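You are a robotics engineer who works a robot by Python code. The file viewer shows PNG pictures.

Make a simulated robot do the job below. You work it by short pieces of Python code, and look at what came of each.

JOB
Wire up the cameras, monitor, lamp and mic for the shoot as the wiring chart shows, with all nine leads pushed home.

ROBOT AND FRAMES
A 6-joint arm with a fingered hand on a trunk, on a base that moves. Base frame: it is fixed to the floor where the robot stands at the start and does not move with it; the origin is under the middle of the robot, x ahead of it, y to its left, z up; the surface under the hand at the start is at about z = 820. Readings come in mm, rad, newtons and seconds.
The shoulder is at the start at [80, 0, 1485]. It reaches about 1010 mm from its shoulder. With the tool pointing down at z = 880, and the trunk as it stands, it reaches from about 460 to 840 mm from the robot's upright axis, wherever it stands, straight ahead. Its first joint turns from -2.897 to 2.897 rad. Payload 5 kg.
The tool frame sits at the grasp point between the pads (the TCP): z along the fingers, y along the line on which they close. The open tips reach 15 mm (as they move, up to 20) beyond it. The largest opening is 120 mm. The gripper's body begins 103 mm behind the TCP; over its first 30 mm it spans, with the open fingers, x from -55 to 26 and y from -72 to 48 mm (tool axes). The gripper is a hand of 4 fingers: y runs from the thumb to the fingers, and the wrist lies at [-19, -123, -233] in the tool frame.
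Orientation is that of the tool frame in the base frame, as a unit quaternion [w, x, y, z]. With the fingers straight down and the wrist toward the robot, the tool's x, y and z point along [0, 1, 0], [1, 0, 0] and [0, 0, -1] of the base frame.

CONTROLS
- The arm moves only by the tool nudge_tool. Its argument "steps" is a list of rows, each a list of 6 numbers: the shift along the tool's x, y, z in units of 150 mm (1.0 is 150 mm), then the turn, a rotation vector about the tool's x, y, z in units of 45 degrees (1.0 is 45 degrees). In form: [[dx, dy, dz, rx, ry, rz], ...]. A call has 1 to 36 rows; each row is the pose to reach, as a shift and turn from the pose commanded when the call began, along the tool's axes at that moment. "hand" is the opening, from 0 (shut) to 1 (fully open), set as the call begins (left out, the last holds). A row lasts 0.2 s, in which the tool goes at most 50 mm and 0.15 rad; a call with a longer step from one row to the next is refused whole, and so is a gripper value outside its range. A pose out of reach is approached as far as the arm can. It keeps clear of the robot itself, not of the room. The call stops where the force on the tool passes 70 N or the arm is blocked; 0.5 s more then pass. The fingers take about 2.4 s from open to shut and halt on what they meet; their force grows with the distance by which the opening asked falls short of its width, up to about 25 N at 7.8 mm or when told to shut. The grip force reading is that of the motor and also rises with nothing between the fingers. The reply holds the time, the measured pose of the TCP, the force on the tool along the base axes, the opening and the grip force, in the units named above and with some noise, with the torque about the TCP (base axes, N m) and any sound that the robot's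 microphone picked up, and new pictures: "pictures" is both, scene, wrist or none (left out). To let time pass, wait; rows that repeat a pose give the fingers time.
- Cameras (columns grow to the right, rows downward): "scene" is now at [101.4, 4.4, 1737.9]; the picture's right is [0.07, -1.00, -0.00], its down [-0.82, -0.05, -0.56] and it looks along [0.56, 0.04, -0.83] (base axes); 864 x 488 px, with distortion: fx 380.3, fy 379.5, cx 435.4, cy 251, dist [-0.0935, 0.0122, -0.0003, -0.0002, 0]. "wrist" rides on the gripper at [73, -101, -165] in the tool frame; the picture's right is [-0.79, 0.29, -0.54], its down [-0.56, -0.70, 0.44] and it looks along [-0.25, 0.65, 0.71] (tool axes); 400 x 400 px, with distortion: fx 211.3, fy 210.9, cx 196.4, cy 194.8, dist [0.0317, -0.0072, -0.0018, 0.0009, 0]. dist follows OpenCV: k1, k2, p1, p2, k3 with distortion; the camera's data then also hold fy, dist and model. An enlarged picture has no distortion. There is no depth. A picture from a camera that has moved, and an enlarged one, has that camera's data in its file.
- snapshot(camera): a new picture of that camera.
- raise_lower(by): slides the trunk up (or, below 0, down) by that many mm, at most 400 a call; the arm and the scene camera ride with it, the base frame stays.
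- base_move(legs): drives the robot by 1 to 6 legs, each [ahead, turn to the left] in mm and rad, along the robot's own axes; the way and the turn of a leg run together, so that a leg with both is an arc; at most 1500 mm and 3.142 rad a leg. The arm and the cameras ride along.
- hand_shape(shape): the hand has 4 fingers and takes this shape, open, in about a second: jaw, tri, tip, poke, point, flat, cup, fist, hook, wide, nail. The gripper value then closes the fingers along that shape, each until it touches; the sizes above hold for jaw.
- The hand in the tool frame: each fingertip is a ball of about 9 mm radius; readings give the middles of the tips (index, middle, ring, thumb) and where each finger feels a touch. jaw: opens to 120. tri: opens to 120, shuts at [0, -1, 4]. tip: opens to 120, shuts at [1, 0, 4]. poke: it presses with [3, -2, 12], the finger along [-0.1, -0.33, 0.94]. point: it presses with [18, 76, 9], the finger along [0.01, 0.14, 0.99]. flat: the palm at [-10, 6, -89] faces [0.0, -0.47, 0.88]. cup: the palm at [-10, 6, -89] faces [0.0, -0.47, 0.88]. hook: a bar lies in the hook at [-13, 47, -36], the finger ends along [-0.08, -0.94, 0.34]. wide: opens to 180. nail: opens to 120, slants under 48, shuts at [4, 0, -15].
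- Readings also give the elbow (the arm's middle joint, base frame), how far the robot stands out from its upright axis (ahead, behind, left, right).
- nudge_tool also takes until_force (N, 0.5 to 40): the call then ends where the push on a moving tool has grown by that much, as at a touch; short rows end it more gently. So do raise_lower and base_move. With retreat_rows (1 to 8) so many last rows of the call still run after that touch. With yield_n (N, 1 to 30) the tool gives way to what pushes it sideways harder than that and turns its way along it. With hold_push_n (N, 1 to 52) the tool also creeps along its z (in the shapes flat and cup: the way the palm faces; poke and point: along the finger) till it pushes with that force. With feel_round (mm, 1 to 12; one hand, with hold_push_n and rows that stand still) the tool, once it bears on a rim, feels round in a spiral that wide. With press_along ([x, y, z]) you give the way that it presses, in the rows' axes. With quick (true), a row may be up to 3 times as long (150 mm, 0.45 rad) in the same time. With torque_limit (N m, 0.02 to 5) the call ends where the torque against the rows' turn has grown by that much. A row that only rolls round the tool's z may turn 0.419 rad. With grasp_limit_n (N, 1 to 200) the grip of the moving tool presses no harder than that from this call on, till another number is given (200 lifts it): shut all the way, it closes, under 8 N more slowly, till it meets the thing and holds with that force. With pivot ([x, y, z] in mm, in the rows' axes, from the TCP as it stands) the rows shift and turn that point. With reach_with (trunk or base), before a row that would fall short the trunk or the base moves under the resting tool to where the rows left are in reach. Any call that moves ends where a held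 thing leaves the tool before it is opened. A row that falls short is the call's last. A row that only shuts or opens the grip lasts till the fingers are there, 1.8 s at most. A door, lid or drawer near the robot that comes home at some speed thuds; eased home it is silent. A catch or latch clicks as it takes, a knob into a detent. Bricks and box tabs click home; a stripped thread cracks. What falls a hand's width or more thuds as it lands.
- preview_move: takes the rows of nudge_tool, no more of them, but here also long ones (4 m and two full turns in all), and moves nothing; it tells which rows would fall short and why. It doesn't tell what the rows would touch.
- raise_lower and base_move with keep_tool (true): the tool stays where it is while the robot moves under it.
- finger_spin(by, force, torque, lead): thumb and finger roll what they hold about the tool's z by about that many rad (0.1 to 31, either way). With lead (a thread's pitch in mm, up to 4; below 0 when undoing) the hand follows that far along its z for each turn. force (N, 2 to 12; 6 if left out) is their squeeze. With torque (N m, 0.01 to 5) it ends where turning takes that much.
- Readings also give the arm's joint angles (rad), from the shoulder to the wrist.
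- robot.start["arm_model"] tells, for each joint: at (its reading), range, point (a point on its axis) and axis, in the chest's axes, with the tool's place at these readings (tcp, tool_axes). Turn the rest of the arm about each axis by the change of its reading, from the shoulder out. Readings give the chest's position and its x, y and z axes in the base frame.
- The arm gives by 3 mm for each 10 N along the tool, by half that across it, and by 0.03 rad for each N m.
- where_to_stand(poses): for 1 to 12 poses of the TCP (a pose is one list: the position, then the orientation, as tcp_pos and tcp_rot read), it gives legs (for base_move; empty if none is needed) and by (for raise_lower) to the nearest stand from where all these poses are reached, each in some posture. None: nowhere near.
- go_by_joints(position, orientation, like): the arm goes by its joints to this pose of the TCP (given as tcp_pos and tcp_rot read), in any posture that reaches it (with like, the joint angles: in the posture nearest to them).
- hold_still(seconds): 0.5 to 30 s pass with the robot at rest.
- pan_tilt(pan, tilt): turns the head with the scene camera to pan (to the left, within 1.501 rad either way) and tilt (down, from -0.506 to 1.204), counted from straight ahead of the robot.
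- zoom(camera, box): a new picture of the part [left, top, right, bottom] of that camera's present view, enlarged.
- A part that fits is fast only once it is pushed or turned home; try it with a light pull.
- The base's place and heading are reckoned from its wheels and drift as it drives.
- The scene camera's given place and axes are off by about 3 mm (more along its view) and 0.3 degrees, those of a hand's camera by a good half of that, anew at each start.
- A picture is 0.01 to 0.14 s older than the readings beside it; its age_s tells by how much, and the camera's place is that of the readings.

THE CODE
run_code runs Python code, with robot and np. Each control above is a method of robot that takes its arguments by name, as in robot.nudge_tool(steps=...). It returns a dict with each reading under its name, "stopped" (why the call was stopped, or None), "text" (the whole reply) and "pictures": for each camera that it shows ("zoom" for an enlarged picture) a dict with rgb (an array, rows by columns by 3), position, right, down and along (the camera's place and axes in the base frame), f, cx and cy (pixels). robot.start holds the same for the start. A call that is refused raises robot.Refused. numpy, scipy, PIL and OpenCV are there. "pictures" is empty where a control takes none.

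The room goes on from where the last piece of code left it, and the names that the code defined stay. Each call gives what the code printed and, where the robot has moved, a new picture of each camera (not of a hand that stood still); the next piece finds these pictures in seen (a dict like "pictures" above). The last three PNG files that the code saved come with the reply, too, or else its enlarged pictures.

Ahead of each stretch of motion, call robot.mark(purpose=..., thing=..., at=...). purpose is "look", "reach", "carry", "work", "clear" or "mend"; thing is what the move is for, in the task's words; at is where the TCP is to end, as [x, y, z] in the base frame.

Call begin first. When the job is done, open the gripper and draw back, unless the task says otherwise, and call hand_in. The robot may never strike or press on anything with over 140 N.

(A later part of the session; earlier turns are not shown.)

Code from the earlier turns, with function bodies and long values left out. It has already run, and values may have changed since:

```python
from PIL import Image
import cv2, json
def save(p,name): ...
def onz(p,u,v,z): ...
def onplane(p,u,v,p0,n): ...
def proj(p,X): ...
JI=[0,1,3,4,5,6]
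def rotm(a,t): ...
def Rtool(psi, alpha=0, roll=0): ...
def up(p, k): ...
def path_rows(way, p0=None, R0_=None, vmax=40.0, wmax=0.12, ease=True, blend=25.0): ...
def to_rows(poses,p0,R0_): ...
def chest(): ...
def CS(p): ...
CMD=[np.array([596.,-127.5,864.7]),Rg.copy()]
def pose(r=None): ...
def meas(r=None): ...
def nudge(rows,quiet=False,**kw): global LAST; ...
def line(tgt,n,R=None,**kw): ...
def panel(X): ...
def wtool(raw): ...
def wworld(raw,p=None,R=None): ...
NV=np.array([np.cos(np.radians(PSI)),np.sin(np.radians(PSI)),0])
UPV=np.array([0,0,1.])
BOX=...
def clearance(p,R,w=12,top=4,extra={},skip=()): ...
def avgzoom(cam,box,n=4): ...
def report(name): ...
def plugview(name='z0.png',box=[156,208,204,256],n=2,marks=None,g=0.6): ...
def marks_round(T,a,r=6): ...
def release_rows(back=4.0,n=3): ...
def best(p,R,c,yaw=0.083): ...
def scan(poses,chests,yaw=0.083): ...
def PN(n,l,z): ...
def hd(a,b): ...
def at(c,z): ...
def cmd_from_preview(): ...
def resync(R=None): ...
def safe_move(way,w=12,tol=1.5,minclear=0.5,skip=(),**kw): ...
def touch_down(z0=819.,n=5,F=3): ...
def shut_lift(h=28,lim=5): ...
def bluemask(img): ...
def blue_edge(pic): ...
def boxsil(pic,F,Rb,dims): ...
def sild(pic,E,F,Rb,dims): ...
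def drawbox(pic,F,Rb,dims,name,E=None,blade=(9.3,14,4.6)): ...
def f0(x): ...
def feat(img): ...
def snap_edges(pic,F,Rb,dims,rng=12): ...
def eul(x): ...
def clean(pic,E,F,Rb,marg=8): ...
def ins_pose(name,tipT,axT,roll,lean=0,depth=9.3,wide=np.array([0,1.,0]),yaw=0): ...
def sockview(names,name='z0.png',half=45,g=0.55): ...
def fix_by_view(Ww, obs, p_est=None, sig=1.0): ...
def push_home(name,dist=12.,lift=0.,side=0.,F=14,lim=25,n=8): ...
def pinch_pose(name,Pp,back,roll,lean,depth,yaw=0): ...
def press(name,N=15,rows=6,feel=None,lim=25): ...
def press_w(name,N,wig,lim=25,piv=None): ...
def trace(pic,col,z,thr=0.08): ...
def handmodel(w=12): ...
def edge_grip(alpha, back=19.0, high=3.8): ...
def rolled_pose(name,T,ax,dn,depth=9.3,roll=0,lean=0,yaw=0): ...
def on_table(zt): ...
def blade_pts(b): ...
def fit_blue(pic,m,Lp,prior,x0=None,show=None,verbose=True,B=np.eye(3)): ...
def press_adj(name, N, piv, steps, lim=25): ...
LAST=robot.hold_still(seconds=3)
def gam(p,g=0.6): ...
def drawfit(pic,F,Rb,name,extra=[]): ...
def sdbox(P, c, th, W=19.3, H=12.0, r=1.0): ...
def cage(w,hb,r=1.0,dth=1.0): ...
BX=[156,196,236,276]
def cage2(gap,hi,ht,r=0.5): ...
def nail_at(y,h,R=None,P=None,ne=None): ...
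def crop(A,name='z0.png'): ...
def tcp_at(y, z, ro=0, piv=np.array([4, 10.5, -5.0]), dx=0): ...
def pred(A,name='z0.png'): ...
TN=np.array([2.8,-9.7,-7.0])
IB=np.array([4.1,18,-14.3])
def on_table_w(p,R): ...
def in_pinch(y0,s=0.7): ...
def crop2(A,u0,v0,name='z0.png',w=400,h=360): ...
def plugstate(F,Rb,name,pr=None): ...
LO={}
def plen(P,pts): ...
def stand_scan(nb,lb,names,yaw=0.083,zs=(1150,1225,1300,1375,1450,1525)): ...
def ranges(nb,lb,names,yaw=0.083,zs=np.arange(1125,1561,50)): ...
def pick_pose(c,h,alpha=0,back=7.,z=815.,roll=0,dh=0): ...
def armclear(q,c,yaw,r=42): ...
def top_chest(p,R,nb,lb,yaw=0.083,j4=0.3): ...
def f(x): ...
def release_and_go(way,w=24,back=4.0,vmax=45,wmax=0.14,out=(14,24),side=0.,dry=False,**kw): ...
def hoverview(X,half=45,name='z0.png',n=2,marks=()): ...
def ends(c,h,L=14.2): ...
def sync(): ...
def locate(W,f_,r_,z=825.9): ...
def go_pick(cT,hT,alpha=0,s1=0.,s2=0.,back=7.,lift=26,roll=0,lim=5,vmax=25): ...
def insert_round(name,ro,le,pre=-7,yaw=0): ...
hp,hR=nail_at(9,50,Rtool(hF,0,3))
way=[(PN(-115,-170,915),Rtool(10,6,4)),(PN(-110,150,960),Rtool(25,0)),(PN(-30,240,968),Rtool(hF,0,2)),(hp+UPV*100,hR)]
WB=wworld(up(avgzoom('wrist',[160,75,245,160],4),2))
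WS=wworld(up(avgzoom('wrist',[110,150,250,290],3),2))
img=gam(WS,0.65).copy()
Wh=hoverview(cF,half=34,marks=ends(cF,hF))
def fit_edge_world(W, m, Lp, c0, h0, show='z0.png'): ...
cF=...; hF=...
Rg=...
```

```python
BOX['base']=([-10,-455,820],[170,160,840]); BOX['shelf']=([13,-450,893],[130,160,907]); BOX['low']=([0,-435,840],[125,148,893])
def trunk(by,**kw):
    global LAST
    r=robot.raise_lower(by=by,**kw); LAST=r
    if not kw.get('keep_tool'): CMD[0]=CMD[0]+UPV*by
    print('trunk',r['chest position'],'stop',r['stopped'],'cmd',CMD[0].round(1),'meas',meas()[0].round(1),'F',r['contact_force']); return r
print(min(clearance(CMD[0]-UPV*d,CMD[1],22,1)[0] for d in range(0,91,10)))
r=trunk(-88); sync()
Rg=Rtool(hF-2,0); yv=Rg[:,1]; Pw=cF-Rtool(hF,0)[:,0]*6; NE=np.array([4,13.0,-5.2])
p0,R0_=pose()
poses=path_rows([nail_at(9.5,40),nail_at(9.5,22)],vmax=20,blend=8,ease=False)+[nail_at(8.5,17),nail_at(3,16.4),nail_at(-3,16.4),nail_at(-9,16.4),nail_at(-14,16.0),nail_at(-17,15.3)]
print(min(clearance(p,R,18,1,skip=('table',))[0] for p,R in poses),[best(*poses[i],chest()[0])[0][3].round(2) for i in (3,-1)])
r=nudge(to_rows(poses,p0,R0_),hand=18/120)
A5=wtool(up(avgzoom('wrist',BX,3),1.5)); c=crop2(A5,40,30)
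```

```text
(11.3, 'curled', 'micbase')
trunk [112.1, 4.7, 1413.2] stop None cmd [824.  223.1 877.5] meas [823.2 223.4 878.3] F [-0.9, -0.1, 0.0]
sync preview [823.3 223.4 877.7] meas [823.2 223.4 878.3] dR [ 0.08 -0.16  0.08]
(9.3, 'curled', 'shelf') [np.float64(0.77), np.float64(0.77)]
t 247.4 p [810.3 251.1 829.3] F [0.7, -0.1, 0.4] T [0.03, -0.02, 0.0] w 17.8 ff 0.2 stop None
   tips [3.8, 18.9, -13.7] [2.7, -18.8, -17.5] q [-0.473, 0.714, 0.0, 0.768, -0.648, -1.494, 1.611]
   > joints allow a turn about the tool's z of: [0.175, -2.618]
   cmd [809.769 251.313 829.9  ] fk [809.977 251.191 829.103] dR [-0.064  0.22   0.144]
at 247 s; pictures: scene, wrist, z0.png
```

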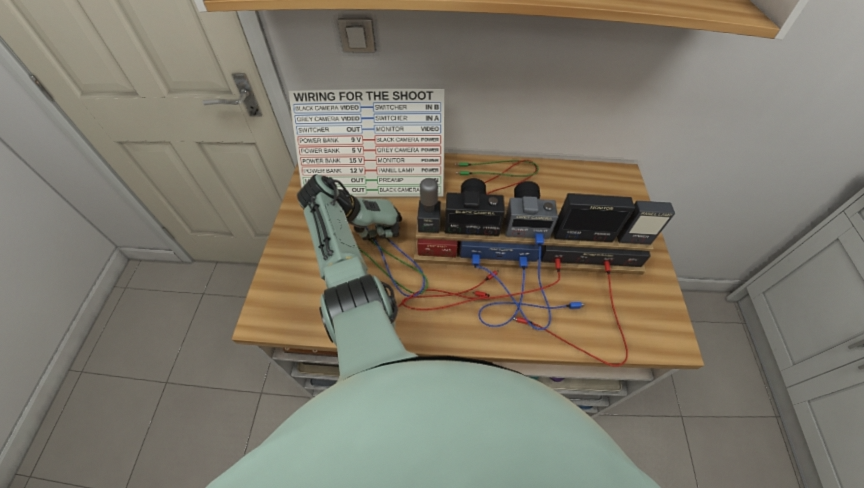

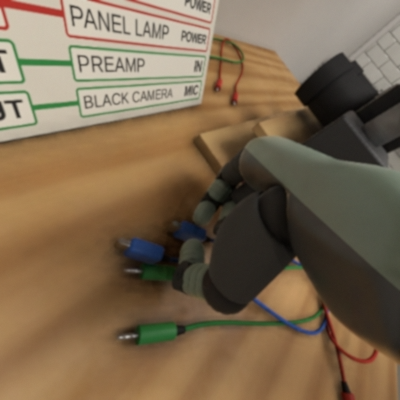

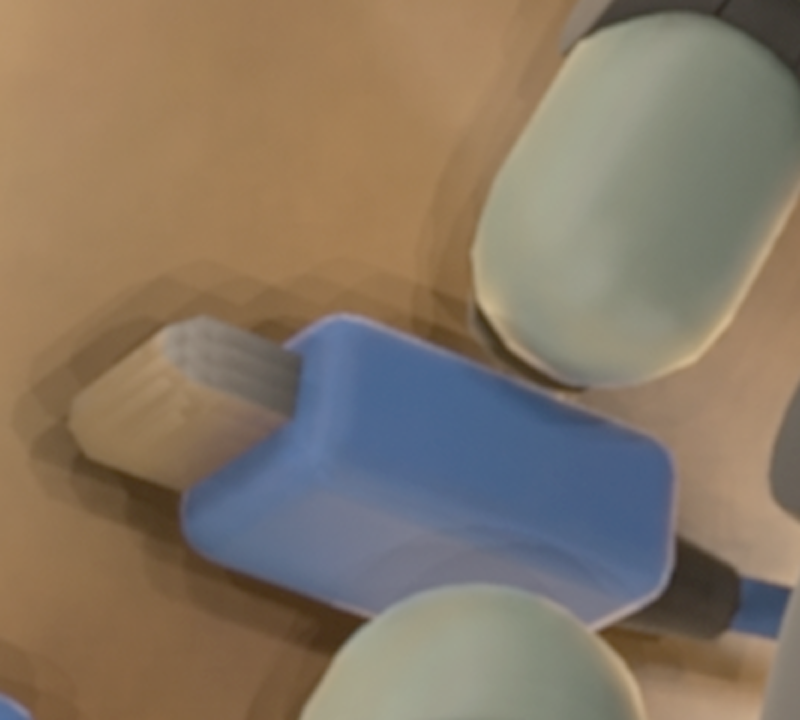

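```python
m={'nr':c(300,355),'nc':c(205,317),'nbc':c(188,384),'nbr':c(294,421),'fbc':c(82,455)}
Lp=[c(*x) for x in [(340,314),(420,340),(500,372),(600,412),(660,440),(677,480),(672,570),(640,605),(350,610),(280,582),(210,553),(181,520)]]
F,Rb=fit_blue(A5,m,Lp,on_table(CMD[0][2]-819.8),[24,2,0,0,0,np.radians(90)])
drawfit(A5,F,Rb,'z0.png')
p,R=pose(); cNow=p+R@(F-Rb[:,0]*14.2); print('moved',((cNow-cF)@Rg).round(1),panel(cNow).round(1))
W=wworld(up(avgzoom('wrist',[105,200,215,310],2),2)); Image.fromarray(gam(W,0.65)).save('z1.png')
```

```text
F [18.4  1.9  0.2] ypr [-12.8  -0.   89.4] rms 0.79 sd [0.5 0.5 0.8]
moved [ -5.4 -24.8  -0.5] [ 75.  253.6 829.7]
at 247 s; pictures: z0.png, z1.png
```

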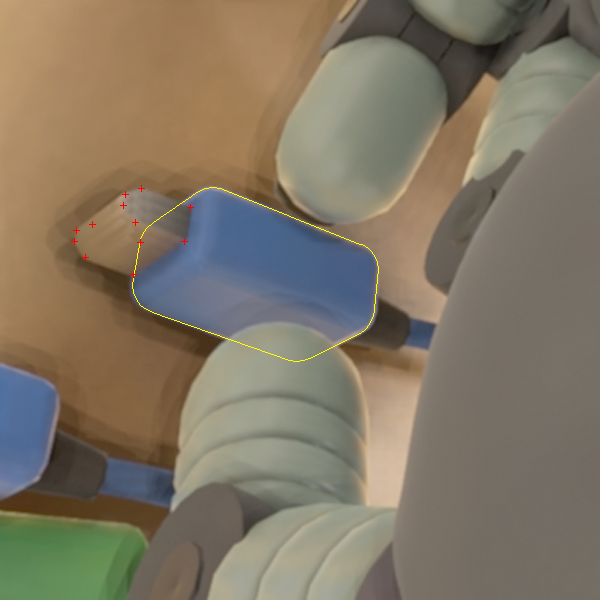

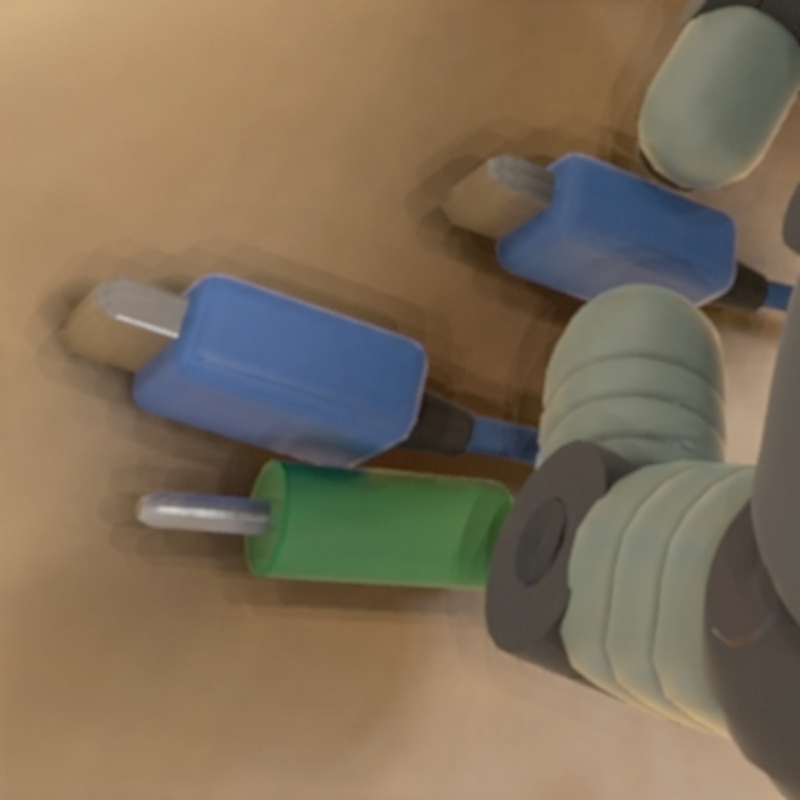

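```python
p,R=pose(); axw=R@Rb[:,0]; hN=np.degrees(np.arctan2(axw[1],axw[0]))
pk,Rk=pick_pose(cNow,hN-2,back=5,z=820.5)
cD=PN(-108,292,829.5); hD=95.; pd,Rd=pick_pose(cD,hD,back=5,z=820.5)
print(clearance(pk,Rk,18,2,skip=('table',)),[best(*pick_pose(cD+NV*dn,hD,roll=ro),chest()[0])[0][JI].round(2) for dn,ro in ((0,0),(-20,14))])
robot.mark(purpose='mend',thing='blue lead plug',at=[float(v) for v in pd])
r=safe_move([(pk,Rk)],w=18,vmax=8,wmax=0.08,minclear=-9,skip=('table',))
r=nudge([[0,0,0,0,0,0]],hand=0,grasp_limit_n=6,quiet=True); print(r['width'],r['finger_force'],r.get('touch'))
r=safe_move([(pk+UPV*32,Rk),(pd+UPV*32,Rd),(pd+UPV*1,Rd)],w=12,vmax=35,wmax=0.13,blend=15,minclear=-9,skip=('table',))
A5=wtool(up(avgzoom('wrist',BX,3),1.5)); c=crop2(A5,40,30)
```

```text
[(23.8, 'curled', 'shelf'), (25.9, 'palm', 'shelf')] [array([-0.52,  0.02,  1.78, -0.32, -1.24,  0.53]), array([-0.48,  0.11,  1.75, -0.18, -1.5 ,  0.45])]
ik err 0.0 q end [-0.45  0.61  0.93 -0.64 -1.41  1.41] clear (23.8, 'curled', 'shelf')
t 248.5 p [809.7 242.2 820.7] F [0.7, -0.9, 0.2] T [0.02, 0.02, 0.0] w 17.8 ff 0.0 stop None
   tips [3.8, 18.9, -13.7] [2.7, -18.8, -17.5] q [-0.45, 0.616, 0.0, 0.918, -0.637, -1.41, 1.41]
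   > joints allow a turn about the tool's z of: [0.349, -2.443]
   cmd [810.721 242.919 820.5  ] fk [811.039 242.485 818.951] dR [-0.191  0.171  0.246]
5.7 6.5 [[4.0, 5.0, -13.5], None, None, [4.1, -7.4, -16.3]]
ik err 0.0 q end [-0.52  0.03  1.79 -0.32 -1.26  0.53] clear (22.8, 'curled', 'shelf')
t 252.5 p [631.1 263.5 820.7] F [0.1, 0.0, 0.6] T [0.03, -0.01, 0.07] w 5.6 ff 6.1 stop None
   tips [4.3, 11.0, -14.9] [3.4, -15.5, -16.3] q [-0.525, 0.033, 0.0, 1.789, -0.321, -1.265, 0.532]
   > touch: [[4.3, 4.7, -12.5], -, -, [3.9, -6.7, -16.1]]
   > joints allow a turn about the tool's z of: [1.571, -2.793]
   cmd [632.407 263.77  821.5  ] fk [632.541 263.766 820.994] dR [-0.007  0.162 -0.218]
at 253 s; pictures: scene, wrist, z0.png
```

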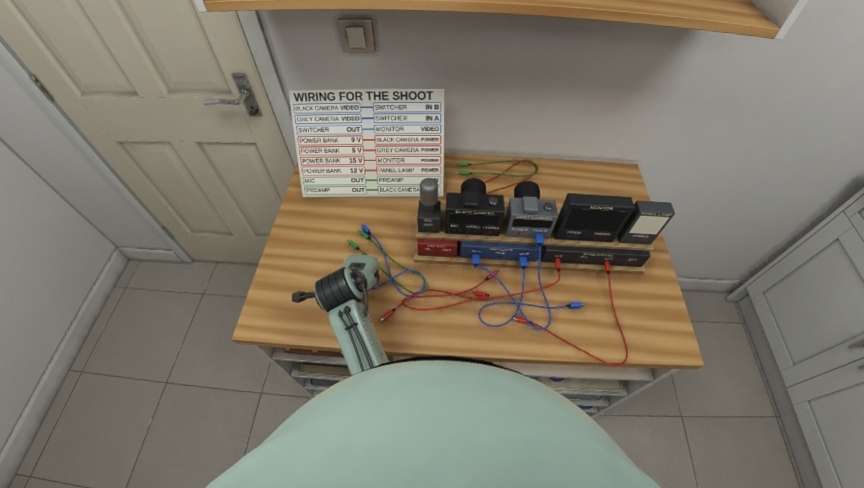

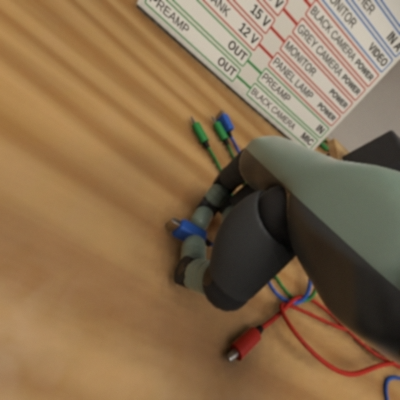

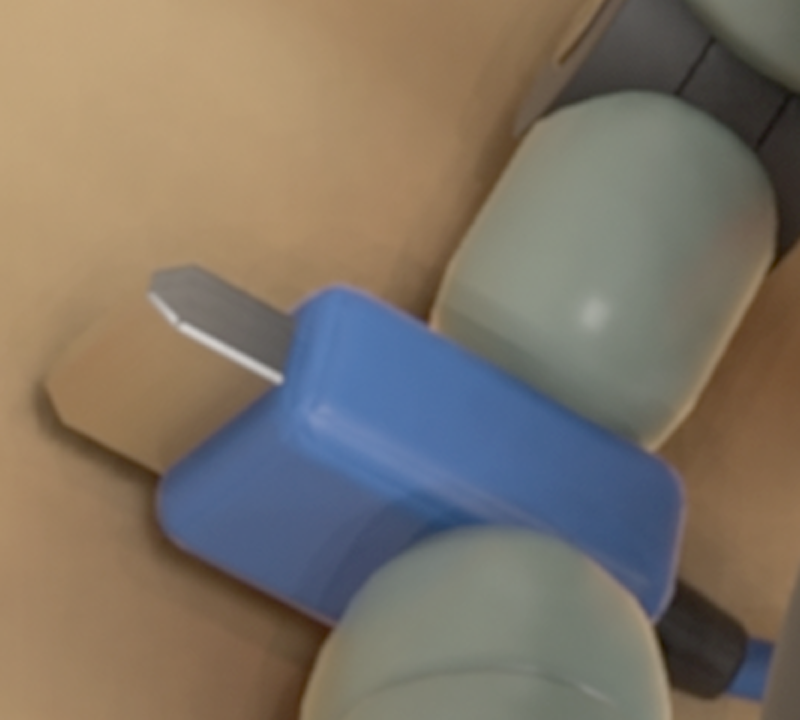

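```python
m={'nr':c(293,317),'nc':c(193,265),'nbc':c(178,325),'nbr':c(284,382),'fbc':c(64,424)}
Lp=[c(*x) for x in [(335,285),(400,312),(480,355),(560,400),(665,460),(685,500),(675,580),(320,618),(250,583),(185,548),(156,505)]]
F,Rb=fit_blue(A5,m,Lp,in_pinch(-1.5),[24,-2,-9,0,0,np.radians(95)])
p,R=pose(); foot=F+Rb[:,1]*9.65-Rb[:,0]*20; print('foot',foot.round(1),(p+R@foot).round(1))
Rg=Rtool(hD,0); yv=Rg[:,1]; Pw=p+R@foot; NE=np.array([4,13.0,-5.2])
robot.mark(purpose='work',thing='blue lead plug, to lay it flat',at=[float(v) for v in nail_at(-17,15)[0]])
poses=[nail_at(13,6.5),nail_at(12.5,7.5),nail_at(10.5,8.6),nail_at(7.5,11),nail_at(4.3,14),nail_at(-1.5,16.8),nail_at(-7.5,16.8),nail_at(-13,16.2),nail_at(-17,15.3)]
r=nudge(to_rows(poses,p,R),hand=18/120)
A5=wtool(up(avgzoom('wrist',BX,3),1.5)); c=crop2(A5,40,30)
```

```text
F [ 23.2  -3.6 -10.1] ypr [-5.1 -0.4 94.6] rms 0.66 sd [0.7 0.8 1. ]
foot [ 3.3 -2.6 -0.3] [629.6 266.8 821.8]
t 254.8 p [599.8 259.4 830.6] F [-1.2, -0.1, -1.1] T [0.01, 0.02, -0.04] w 19.5 ff 0.1 stop None
   tips [2.9, 18.7, -13.8] [3.1, -19.4, -15.6] q [-0.567, -0.031, 0.0, 1.888, -0.342, -1.311, 0.562]
   > joints allow a turn about the tool's z of: [1.222, -2.443]
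   cmd [600.039 260.204 829.9  ] fk [601.027 259.85  830.459] dR [-0.007  0.162 -0.218]
at 255 s; pictures: scene, wrist, z0.png
```

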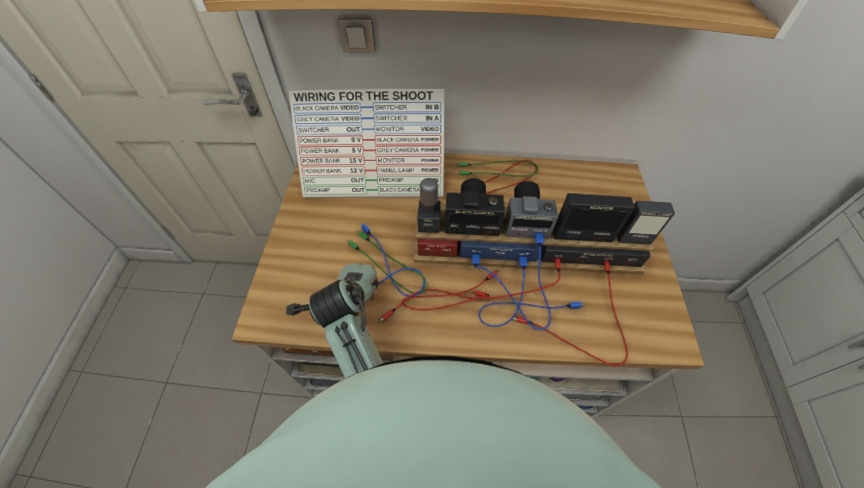

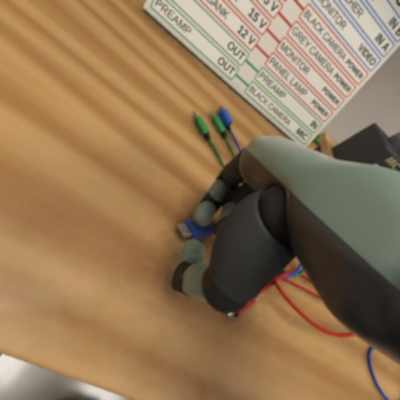

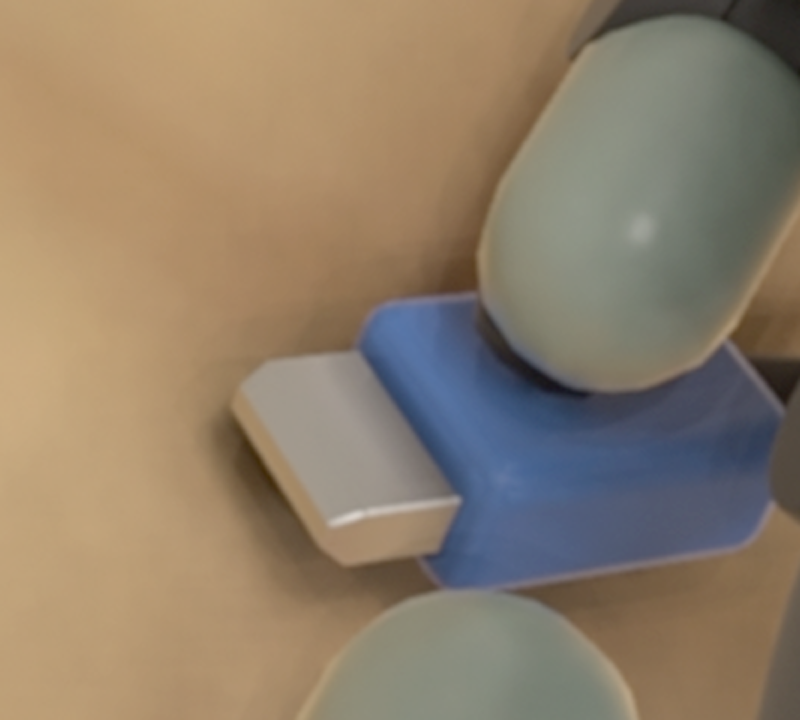

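```python
m={'fr':c(358,351),'fc':c(268,361),'nc':c(364,514),'nr':c(459,498),'nbr':c(440,552),'nbc':c(345,565),'ft':c(240,388),'nt':c(331,525)}
Lp=[c(*x) for x in [(385,302),(430,297),(470,293),(366,325),(745,362),(778,405),(765,520),(745,547),(660,563),(570,579),(445,587)]]
F,Rb=fit_blue(A5,m,Lp,on_table(CMD[0][2]-819.8),[12,6,2,np.radians(-40),0,np.radians(15)])
drawfit(A5,F,Rb,'z0.png')
print('nail in plug frame',(Rb.T@(NE-F)).round(1))
for uv in [c(478,320),c(510,360),c(550,385),c(590,397)]:
    X=onplane(A5,*uv,F-Rb[:,2]*6.2,Rb[:,2]); print(X.round(1),(Rb.T@(X-F)).round(1))
p,R=pose(); axw=R@Rb[:,0]; print(panel(p+R@F),np.degrees(np.arctan2(axw[1],axw[0])))
SL=CS(up(avgzoom('scene',[300,215,500,328],2),1.5)); save(SL,'z1.png')
```

```text
F [8.  6.4 0.3] ypr [-38.8  -0.6  28.2] rms 0.72 sd [0.3 0.5 0.9]
nail in plug frame [-7.2 -0.4 -6.2]
[ 7.1 16.6 -2.7] [-7.1  5.  -6.2]
[ 4.7 14.  -4.6] [-7.3  1.  -6.2]
[ 1.9 13.2 -5.8] [-8.9 -1.7 -6.2]
[-0.8 13.7 -6.5] [-11.3  -3.2  -6.2]
[-133.127  290.616  829.56 ] 133.8333188555728
at 255 s; pictures: z0.png, z1.png
```

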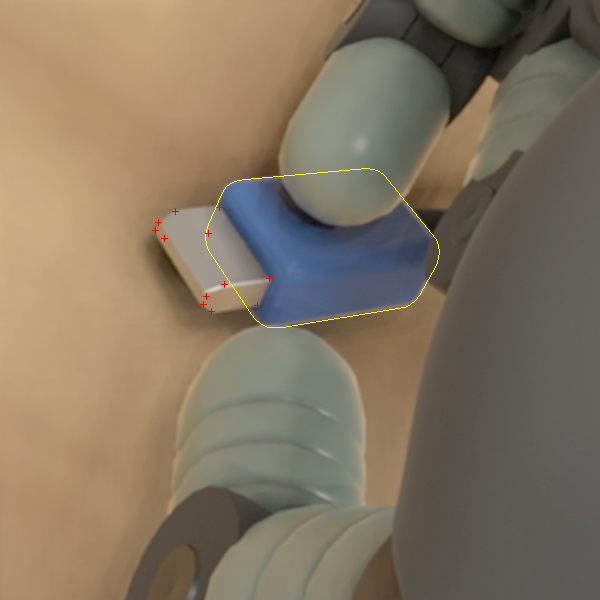

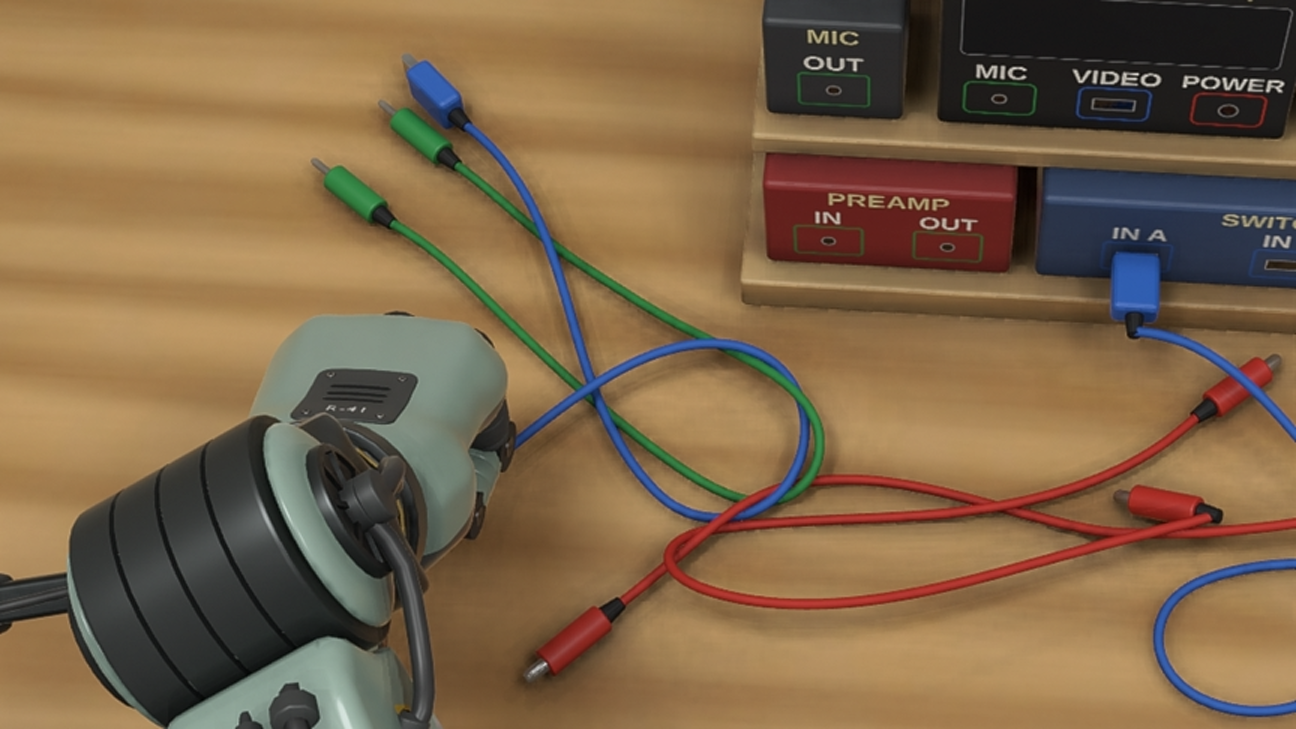

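```python
p,R=pose(); hP=np.degrees(np.arctan2(axw[1],axw[0])); Rg=Rtool(hP,0); yv=Rg[:,1]
piv_w=p+R@(F+Rb[:,1]*9.65+Rb[:,2]*6); Ff=at(piv_w-yv*9.65,825.9)   # front centre once flat
print('nail now',((p+R@NE-Ff)@Rg).round(1))
poses=[]
for x,y,h,f_ in [(-8,4,14.3,0.15),(-9.5,1,12.6,0.33),(-12,-0.5,11.5,0.52),(-15,-1,11.3,0.7),(-18,-1,11.3,0.87),(-19.5,-1,11.3,1)]:
    poses.append(nail_at(y,h,Rtool(hD+(hP-hD)*f_,0),Ff+Rg[:,0]*x))
print(best(*poses[-1],chest()[0]))
r=nudge(to_rows(poses,p,R))
A6=wtool(up(avgzoom('wrist',BX,3),1.5)); c=crop2(A6,40,30)
```

```text
nail now [-7.3  6.6 -9.2]
(array([-0.277, -0.027,  0.   ,  1.869,  0.253, -1.246, -0.412]), np.float64(3.226345855962002e-13))
t 256.4 p [607.5 239.2 826.6] F [-0.6, -0.1, 1.3] T [0.0, 0.03, 0.0] w 19.5 ff 0.0 stop None
   tips [3.5, 18.1, -15.4] [3.1, -19.4, -15.6] q [-0.278, -0.026, 0.0, 1.869, 0.251, -1.251, -0.414]
   > touch: [[9.1, 13.0, -5.2], -, -, -]
   > joints allow a turn about the tool's z of: [2.094, -1.745]
   cmd [608.974 239.398 825.9  ] fk [608.695 239.119 825.824] dR [-0.211  0.09   0.01 ]
at 256 s; pictures: scene, wrist, z0.png
```

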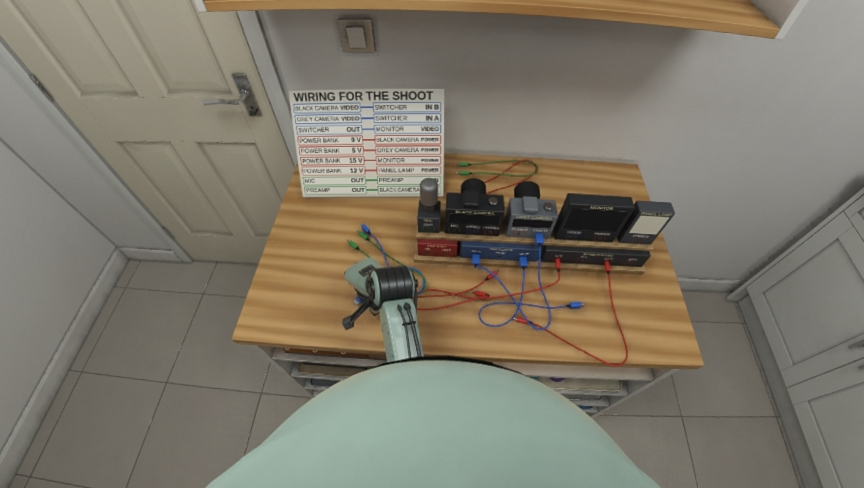

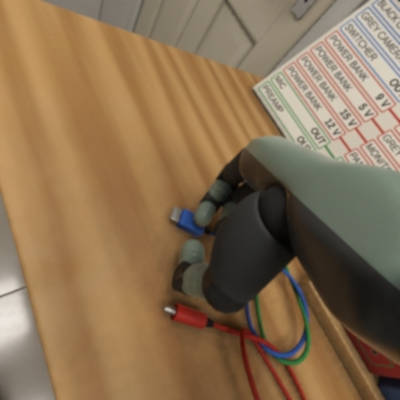

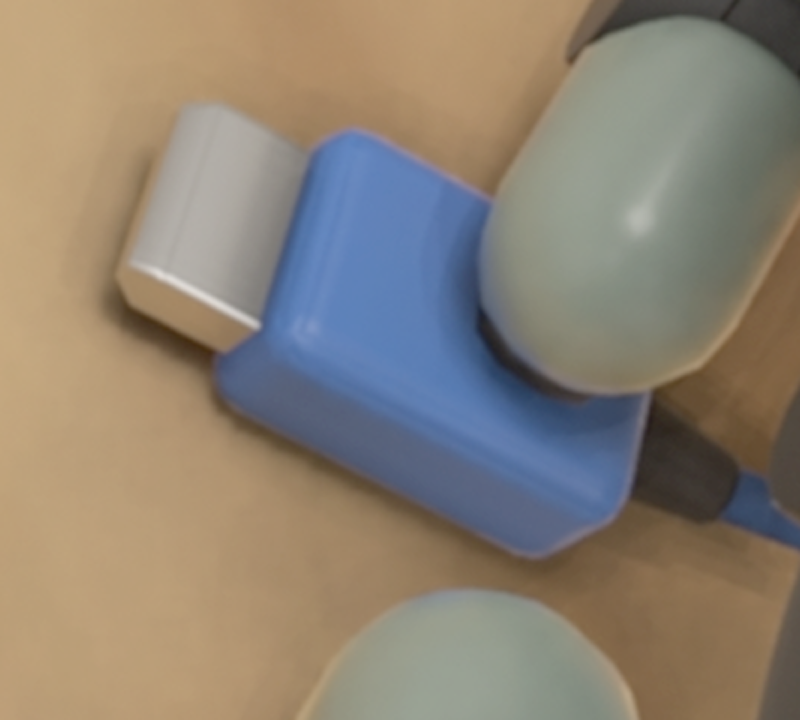

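```python
m={'fr':c(311,157),'fc':c(222,104),'nc':c(160,270),'nr':c(259,326),'nbr':c(220,352),'nbc':c(128,304),'nt':c(131,262)}
Lp=[c(*x) for x in [(350,128),(420,160),(488,196),(643,440),(628,505),(535,560),(450,522),(350,468),(250,417),(214,378)]]
F,Rb=fit_blue(A6,m,Lp,on_table(CMD[0][2]-819.8),[23,14,0,0,0,0])
p0,R0_=pose(); ctr=F-Rb[:,0]*(F[0]-4.3)/Rb[0,0]; print('centre at pinch',ctr.round(1))
Pw=p0+R0_@ctr; y0=-ctr[1]
assert abs(np.degrees(np.arctan2(Rb[1,0],Rb[0,0])))<7 and 10<ctr[1]<18
robot.mark(purpose='reach',thing='blue lead plug',at=[float(v) for v in tcp_at(0,815)[0]])
poses=[tcp_at(y0+2,826.3,3),tcp_at(y0+4.5,826.4,6),tcp_at(y0+7,826.4,7),tcp_at(-4.5,826.4,7),tcp_at(-2,826.4,7),tcp_at(-0.8,826.2,3),tcp_at(-0.8,825.0,0)]
r=nudge(to_rows(poses,p0,R0_),hand=6/120)
A7=wtool(up(avgzoom('wrist',BX,3),1.5))
def pred(A,name='z0.png'):
    p,R=meas(); Rw=R0w; Ft=R.T@(Fw0-p); Rt=R.T@Rw; T=np.array(LAST['fingertips'])
    drawfit(A,Ft,Rt,name,[(T[0],8.8),(T[3],10.5)]); return Ft,Rt
Fw0=at(p0+R0_@F,825.9); R0w=R0_@eul([np.arctan2(Rb[1,0],Rb[0,0]),0,0]); print(pred(A7)[0])
```

```text
F [21.8 13.7 -0.2] ypr [-5.3  0.5  1.5] rms 0.7 sd [0.5 0.7 1.4]
centre at pinch [ 4.3 15.3 -0.4]
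t 258.2 p [618.1 249.7 826. ] F [-0.1, -1.2, 2.5] T [0.05, -0.04, 0.02] w 6.2 ff 0.1 stop None
   tips [5.3, 12.1, -15.0] [2.5, -14.1, -16.4] q [-0.29, 0.007, 0.0, 1.831, 0.248, -1.243, -0.401]
   > touch: [[10.2, 6.8, -6.2], -, -, [2.1, -7.2, -7.2]]
   > joints allow a turn about the tool's z of: [2.094, -1.745]
   cmd [619.452 249.458 825.   ] fk [619.553 249.183 825.53 ] dR [-0.061  0.15   0.116]
[21.35  -0.317 -0.112]
at 258 s; pictures: scene, wrist, z0.png
```

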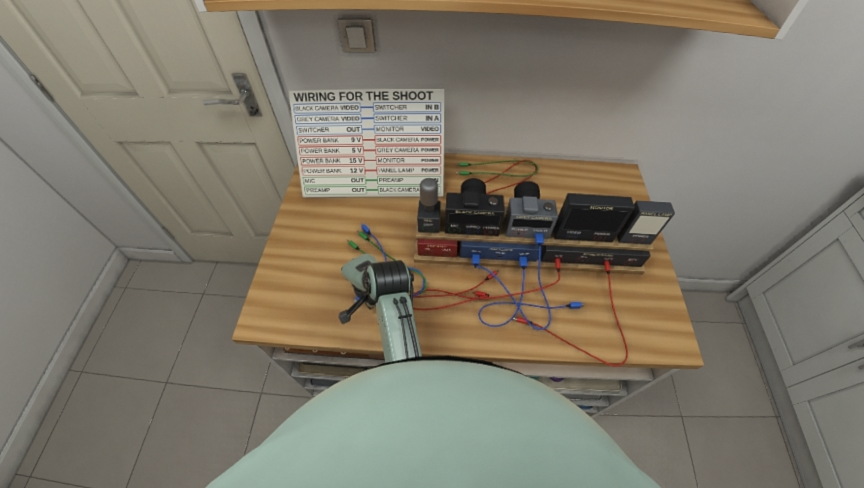

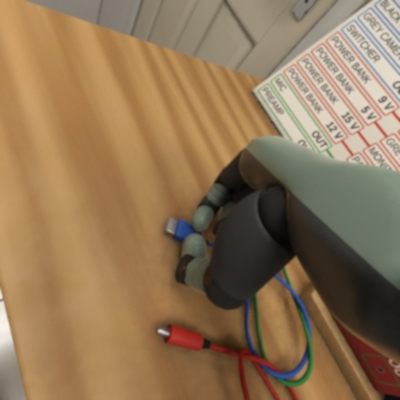

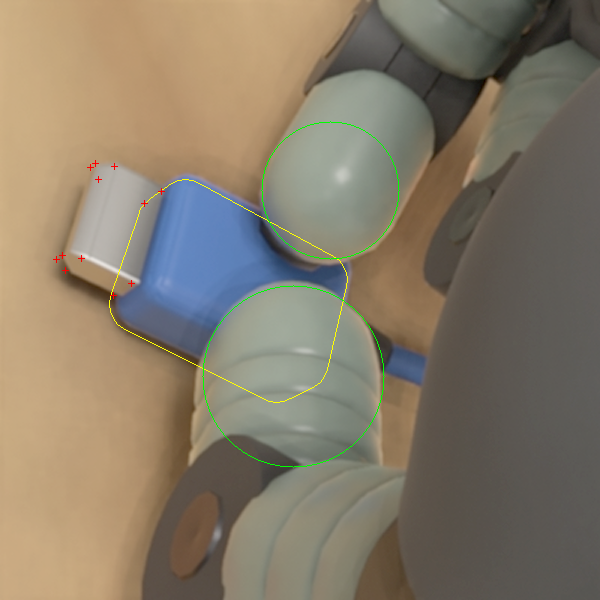

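```python
Rg=Rtool(hP+4,0); yv=Rg[:,1]; Pw=Pw+yv*0.5-R0w[:,0]*3.0
p0,R0_=pose()
r=nudge(to_rows([tcp_at(1.0,825.0,0,TN)],p0,R0_),quiet=True); print(r.get('touch'))
p0,R0_=pose()
poses=[tcp_at(3.2,824.2,0,TN),tcp_at(4,823.5,1,TN),tcp_at(4,823,6,TN),tcp_at(4,822.6,11,TN),tcp_at(3.2,822.3,13,TN)]
r=nudge(to_rows(poses,p0,R0_),hand=14/120,grasp_limit_n=2)
A7=wtool(up(avgzoom('wrist',BX,3),1.5)); print(pred(A7)[0])
```

```text
[[9.3, 6.8, -5.3], None, None, None]
t 260.1 p [623.9 250.3 823.4] F [-1.0, 0.4, 6.0] T [-0.05, 0.04, -0.02] w 16.1 ff 0.2 stop None
   tips [3.8, 17.1, -14.2] [2.4, -18.1, -17.1] q [-0.326, 0.159, 0.0, 1.702, 0.173, -1.477, -0.408]
   > touch: [-, -, -, [-1.7, -9.6, -7.3]]
   > joints allow a turn about the tool's z of: [1.92, -1.92]
   cmd [623.767 249.656 820.297] fk [625.544 250.106 823.031] dR [0.248 0.094 0.272]
[25.207 -3.765 -1.787]
at 260 s; pictures: scene, wrist, z0.png
```

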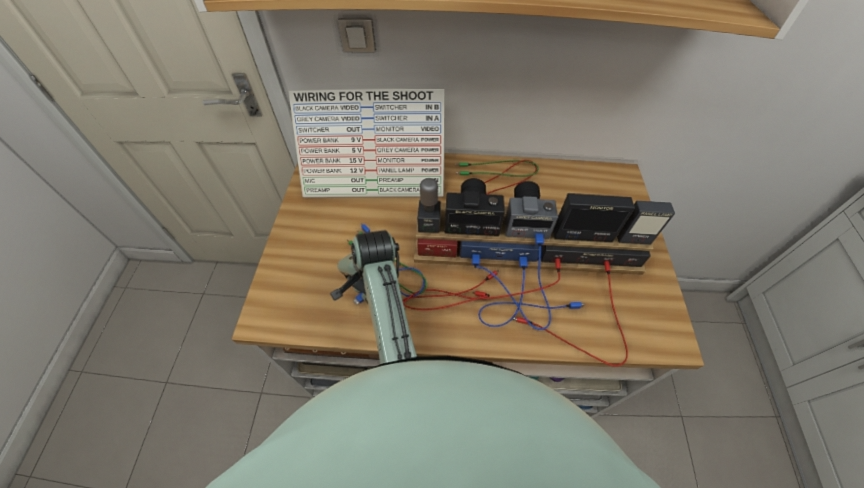

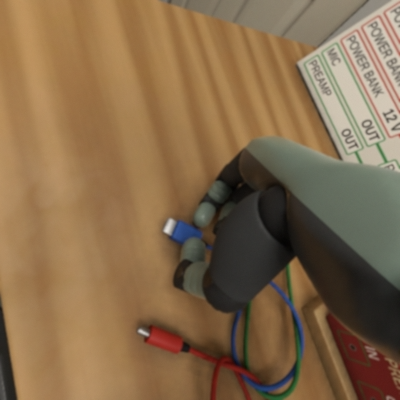

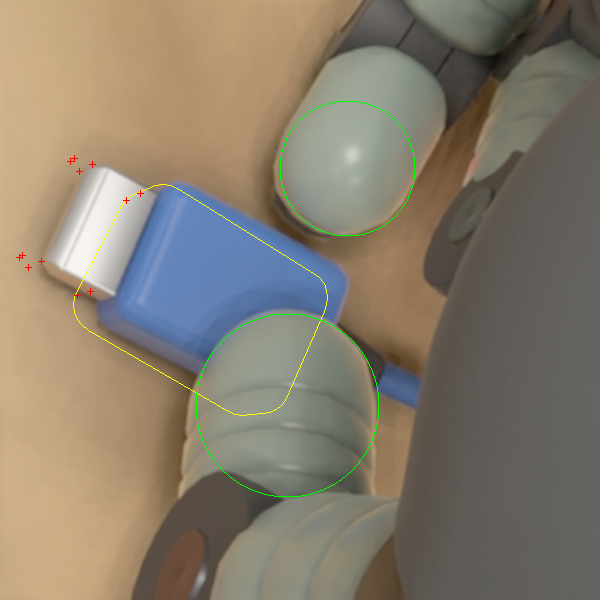

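```python
p0,R0_=pose()
poses=[tcp_at(*x,TN,dx=-1.5) for x in [(1.2,822.0,13),(-0.8,821.5,13),(-2.3,821.0,13)]]
r=nudge(to_rows(poses,p0,R0_))
A8=wtool(up(avgzoom('wrist',BX,3),1.5)); print(pred(A8)[0])
```

```text
t 261.0 p [621.8 246.6 823.6] F [0.9, 2.6, 8.2] T [-0.08, -0.02, 0.01] w 16.3 ff 0.0 stop None
   tips [3.8, 18.0, -14.4] [3.3, -17.1, -16.9] q [-0.319, 0.15, 0.0, 1.712, 0.176, -1.478, -0.415]
   > touch: [[-2.1, 11.0, -6.8], -, -, [-1.9, -11.0, -6.8]]
   > joints allow a turn about the tool's z of: [1.92, -2.094]
   cmd [621.187 244.572 818.997] fk [623.319 246.084 822.848] dR [0.333 0.034 0.014]
[26.181  0.339 -2.704]
at 261 s; pictures: scene, wrist, z0.png
```

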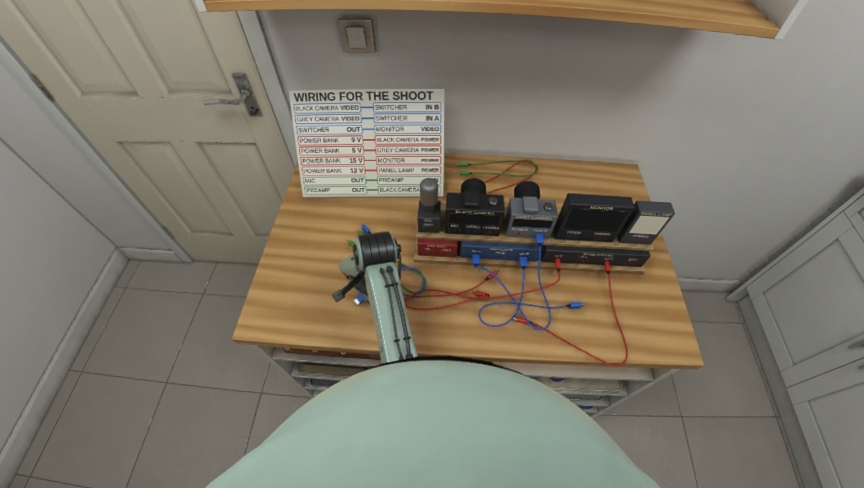

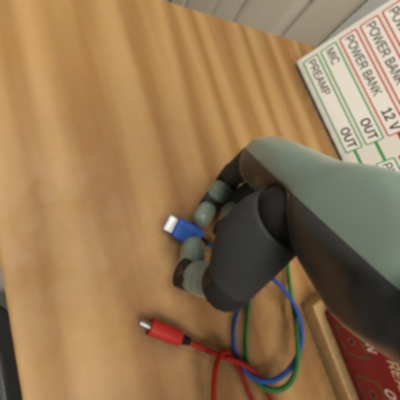

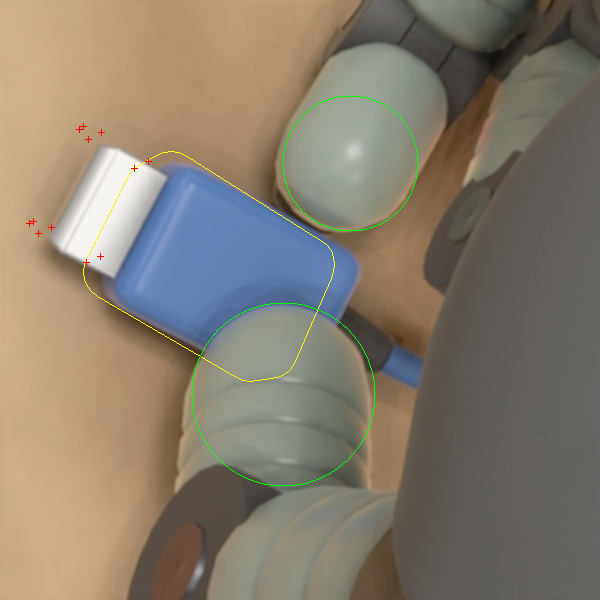

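```python
p0,R0_=pose(); cI=p0+R0_@IB; print('index centre height',cI[2]-819.8)
poses=[]
for ro,sh in ((13,-0.5),(12,-1.0),(10,-1.2),(8,-1.2),(8,-1.2)):
    R=rotm(Rg[:,0],np.radians(ro))@Rg; poses.append((cI+yv*sh-R@IB,R))
r=nudge(to_rows(poses,p0,R0_),hand=17.2/120,grasp_limit_n=2)
A9=wtool(up(avgzoom('wrist',BX,3),1.5)); c=crop2(A9,20,60)
```

```text
index centre height 9.081757267607145
t 263.1 p [620.2 243.5 818. ] F [-0.2, 0.1, -0.3] T [0.02, 0.01, -0.03] w 17.3 ff 0.0 stop None
   tips [3.8, 17.7, -15.4] [1.5, -19.0, -16.2] q [-0.298, 0.093, 0.0, 1.751, 0.216, -1.391, -0.445]
   > joints allow a turn about the tool's z of: [2.094, -1.745]
   cmd [621.012 244.38  817.226] fk [620.863 243.702 817.737] dR [-0.269  0.222  0.101]
at 263 s; pictures: scene, wrist, z0.png
```

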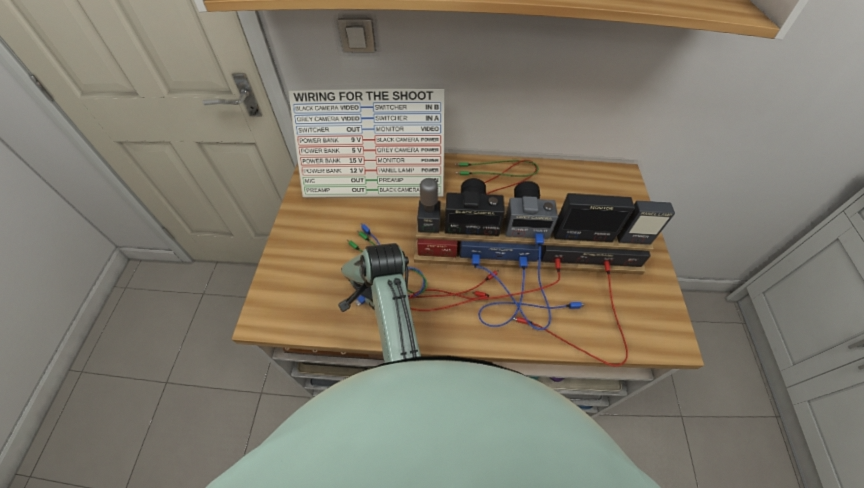

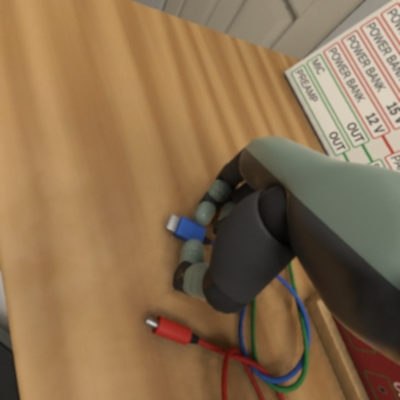

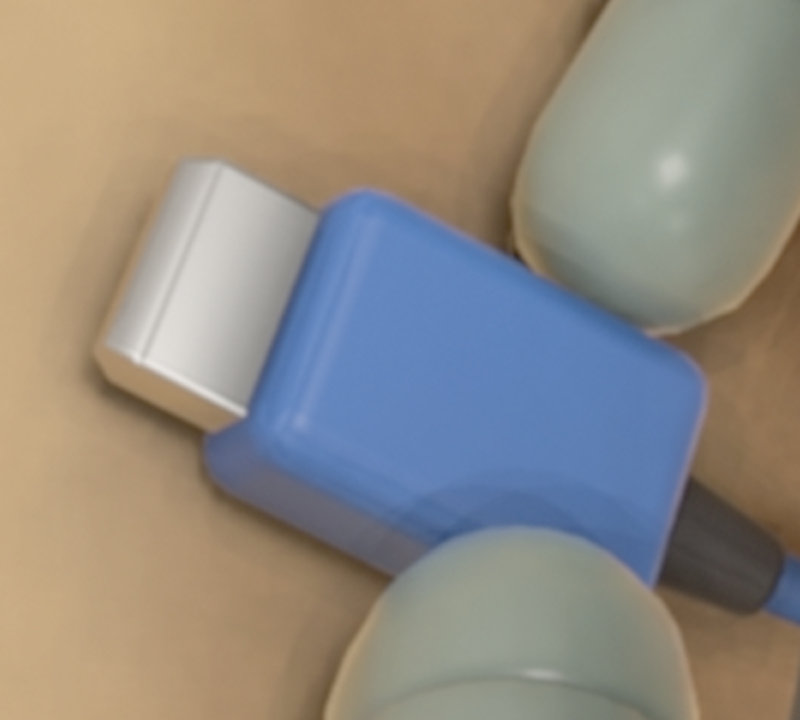

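```python
p0,R0_=pose(); cI=p0+R0_@IB
poses=[]
for ro,sh in ((5,-0.5),(2,-1.0)):
    R=rotm(Rg[:,0],np.radians(ro))@Rg; poses.append((cI+yv*sh+UPV*0.2-R@IB,R))
r=nudge(to_rows(poses,p0,R0_))
if r['contact_force'][2]<4:
    r=nudge([[0,0,0,0,0,0]],hand=0,grasp_limit_n=6)
    robot.mark(purpose='carry',thing='blue lead plug to switcher IN B',at=[float(v) for v in PN(-33,-60,846)])
    r=line(CMD[0]+[0,0,22],3,grasp_limit_n=15)
A10=wtool(up(avgzoom('wrist',BX,3),1.5)); c=crop2(A10,20,60)
```

```text
t 264.0 p [620.8 243.7 815.2] F [0.1, 0.6, 1.0] T [-0.01, -0.02, 0.01] w 17.4 ff 0.0 stop None
   tips [3.8, 17.7, -15.4] [1.5, -19.0, -16.2] q [-0.269, 0.035, 0.0, 1.782, 0.283, -1.276, -0.49]
   > touch: [[3.8, 9.9, -14.4], -, -, -]
   > joints allow a turn about the tool's z of: [2.094, -1.745]
   cmd [621.232 244.622 815.419] fk [621.762 244.707 815.747] dR [-0.005  0.215  0.072]
t 264.7 p [620.8 243.6 814.9] F [0.4, -0.3, 0.1] T [-0.02, 0.0, 0.02] w 16.4 ff 5.9 stop None
   tips [5.4, 17.2, -15.3] [2.4, -18.3, -17.3] q [-0.269, 0.035, 0.0, 1.782, 0.284, -1.278, -0.492]
   > mean force: [-0.11, -0.32, 0.48]
   > touch: [[3.0, 10.4, -13.8], -, -, [4.7, -9.1, -17.6]]
   > joints allow a turn about the tool's z of: [2.094, -1.745]
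   cmd [621.232 244.622 815.419] fk [621.411 244.744 815.382] dR [-0.002  0.216  0.22 ]
t 265.8 p [620.1 244.4 838.1] F [-0.1, -0.6, 0.1] T [-0.04, -0.01, 0.01] w 14.4 ff 15.2 stop None
   tips [3.7, 16.3, -15.1] [2.5, -15.9, -16.8] q [-0.269, 0.044, 0.0, 1.836, 0.279, -1.337, -0.473]
   > touch: [[2.9, 10.2, -13.0], -, -, [2.0, -9.0, -15.3]]
   > joints allow a turn about the tool's z of: [2.094, -1.571]
   cmd [621.232 244.622 837.419] fk [621.754 244.839 837.437] dR [0.036 0.322 0.071]
at 266 s; pictures: scene, wrist, z0.png
```

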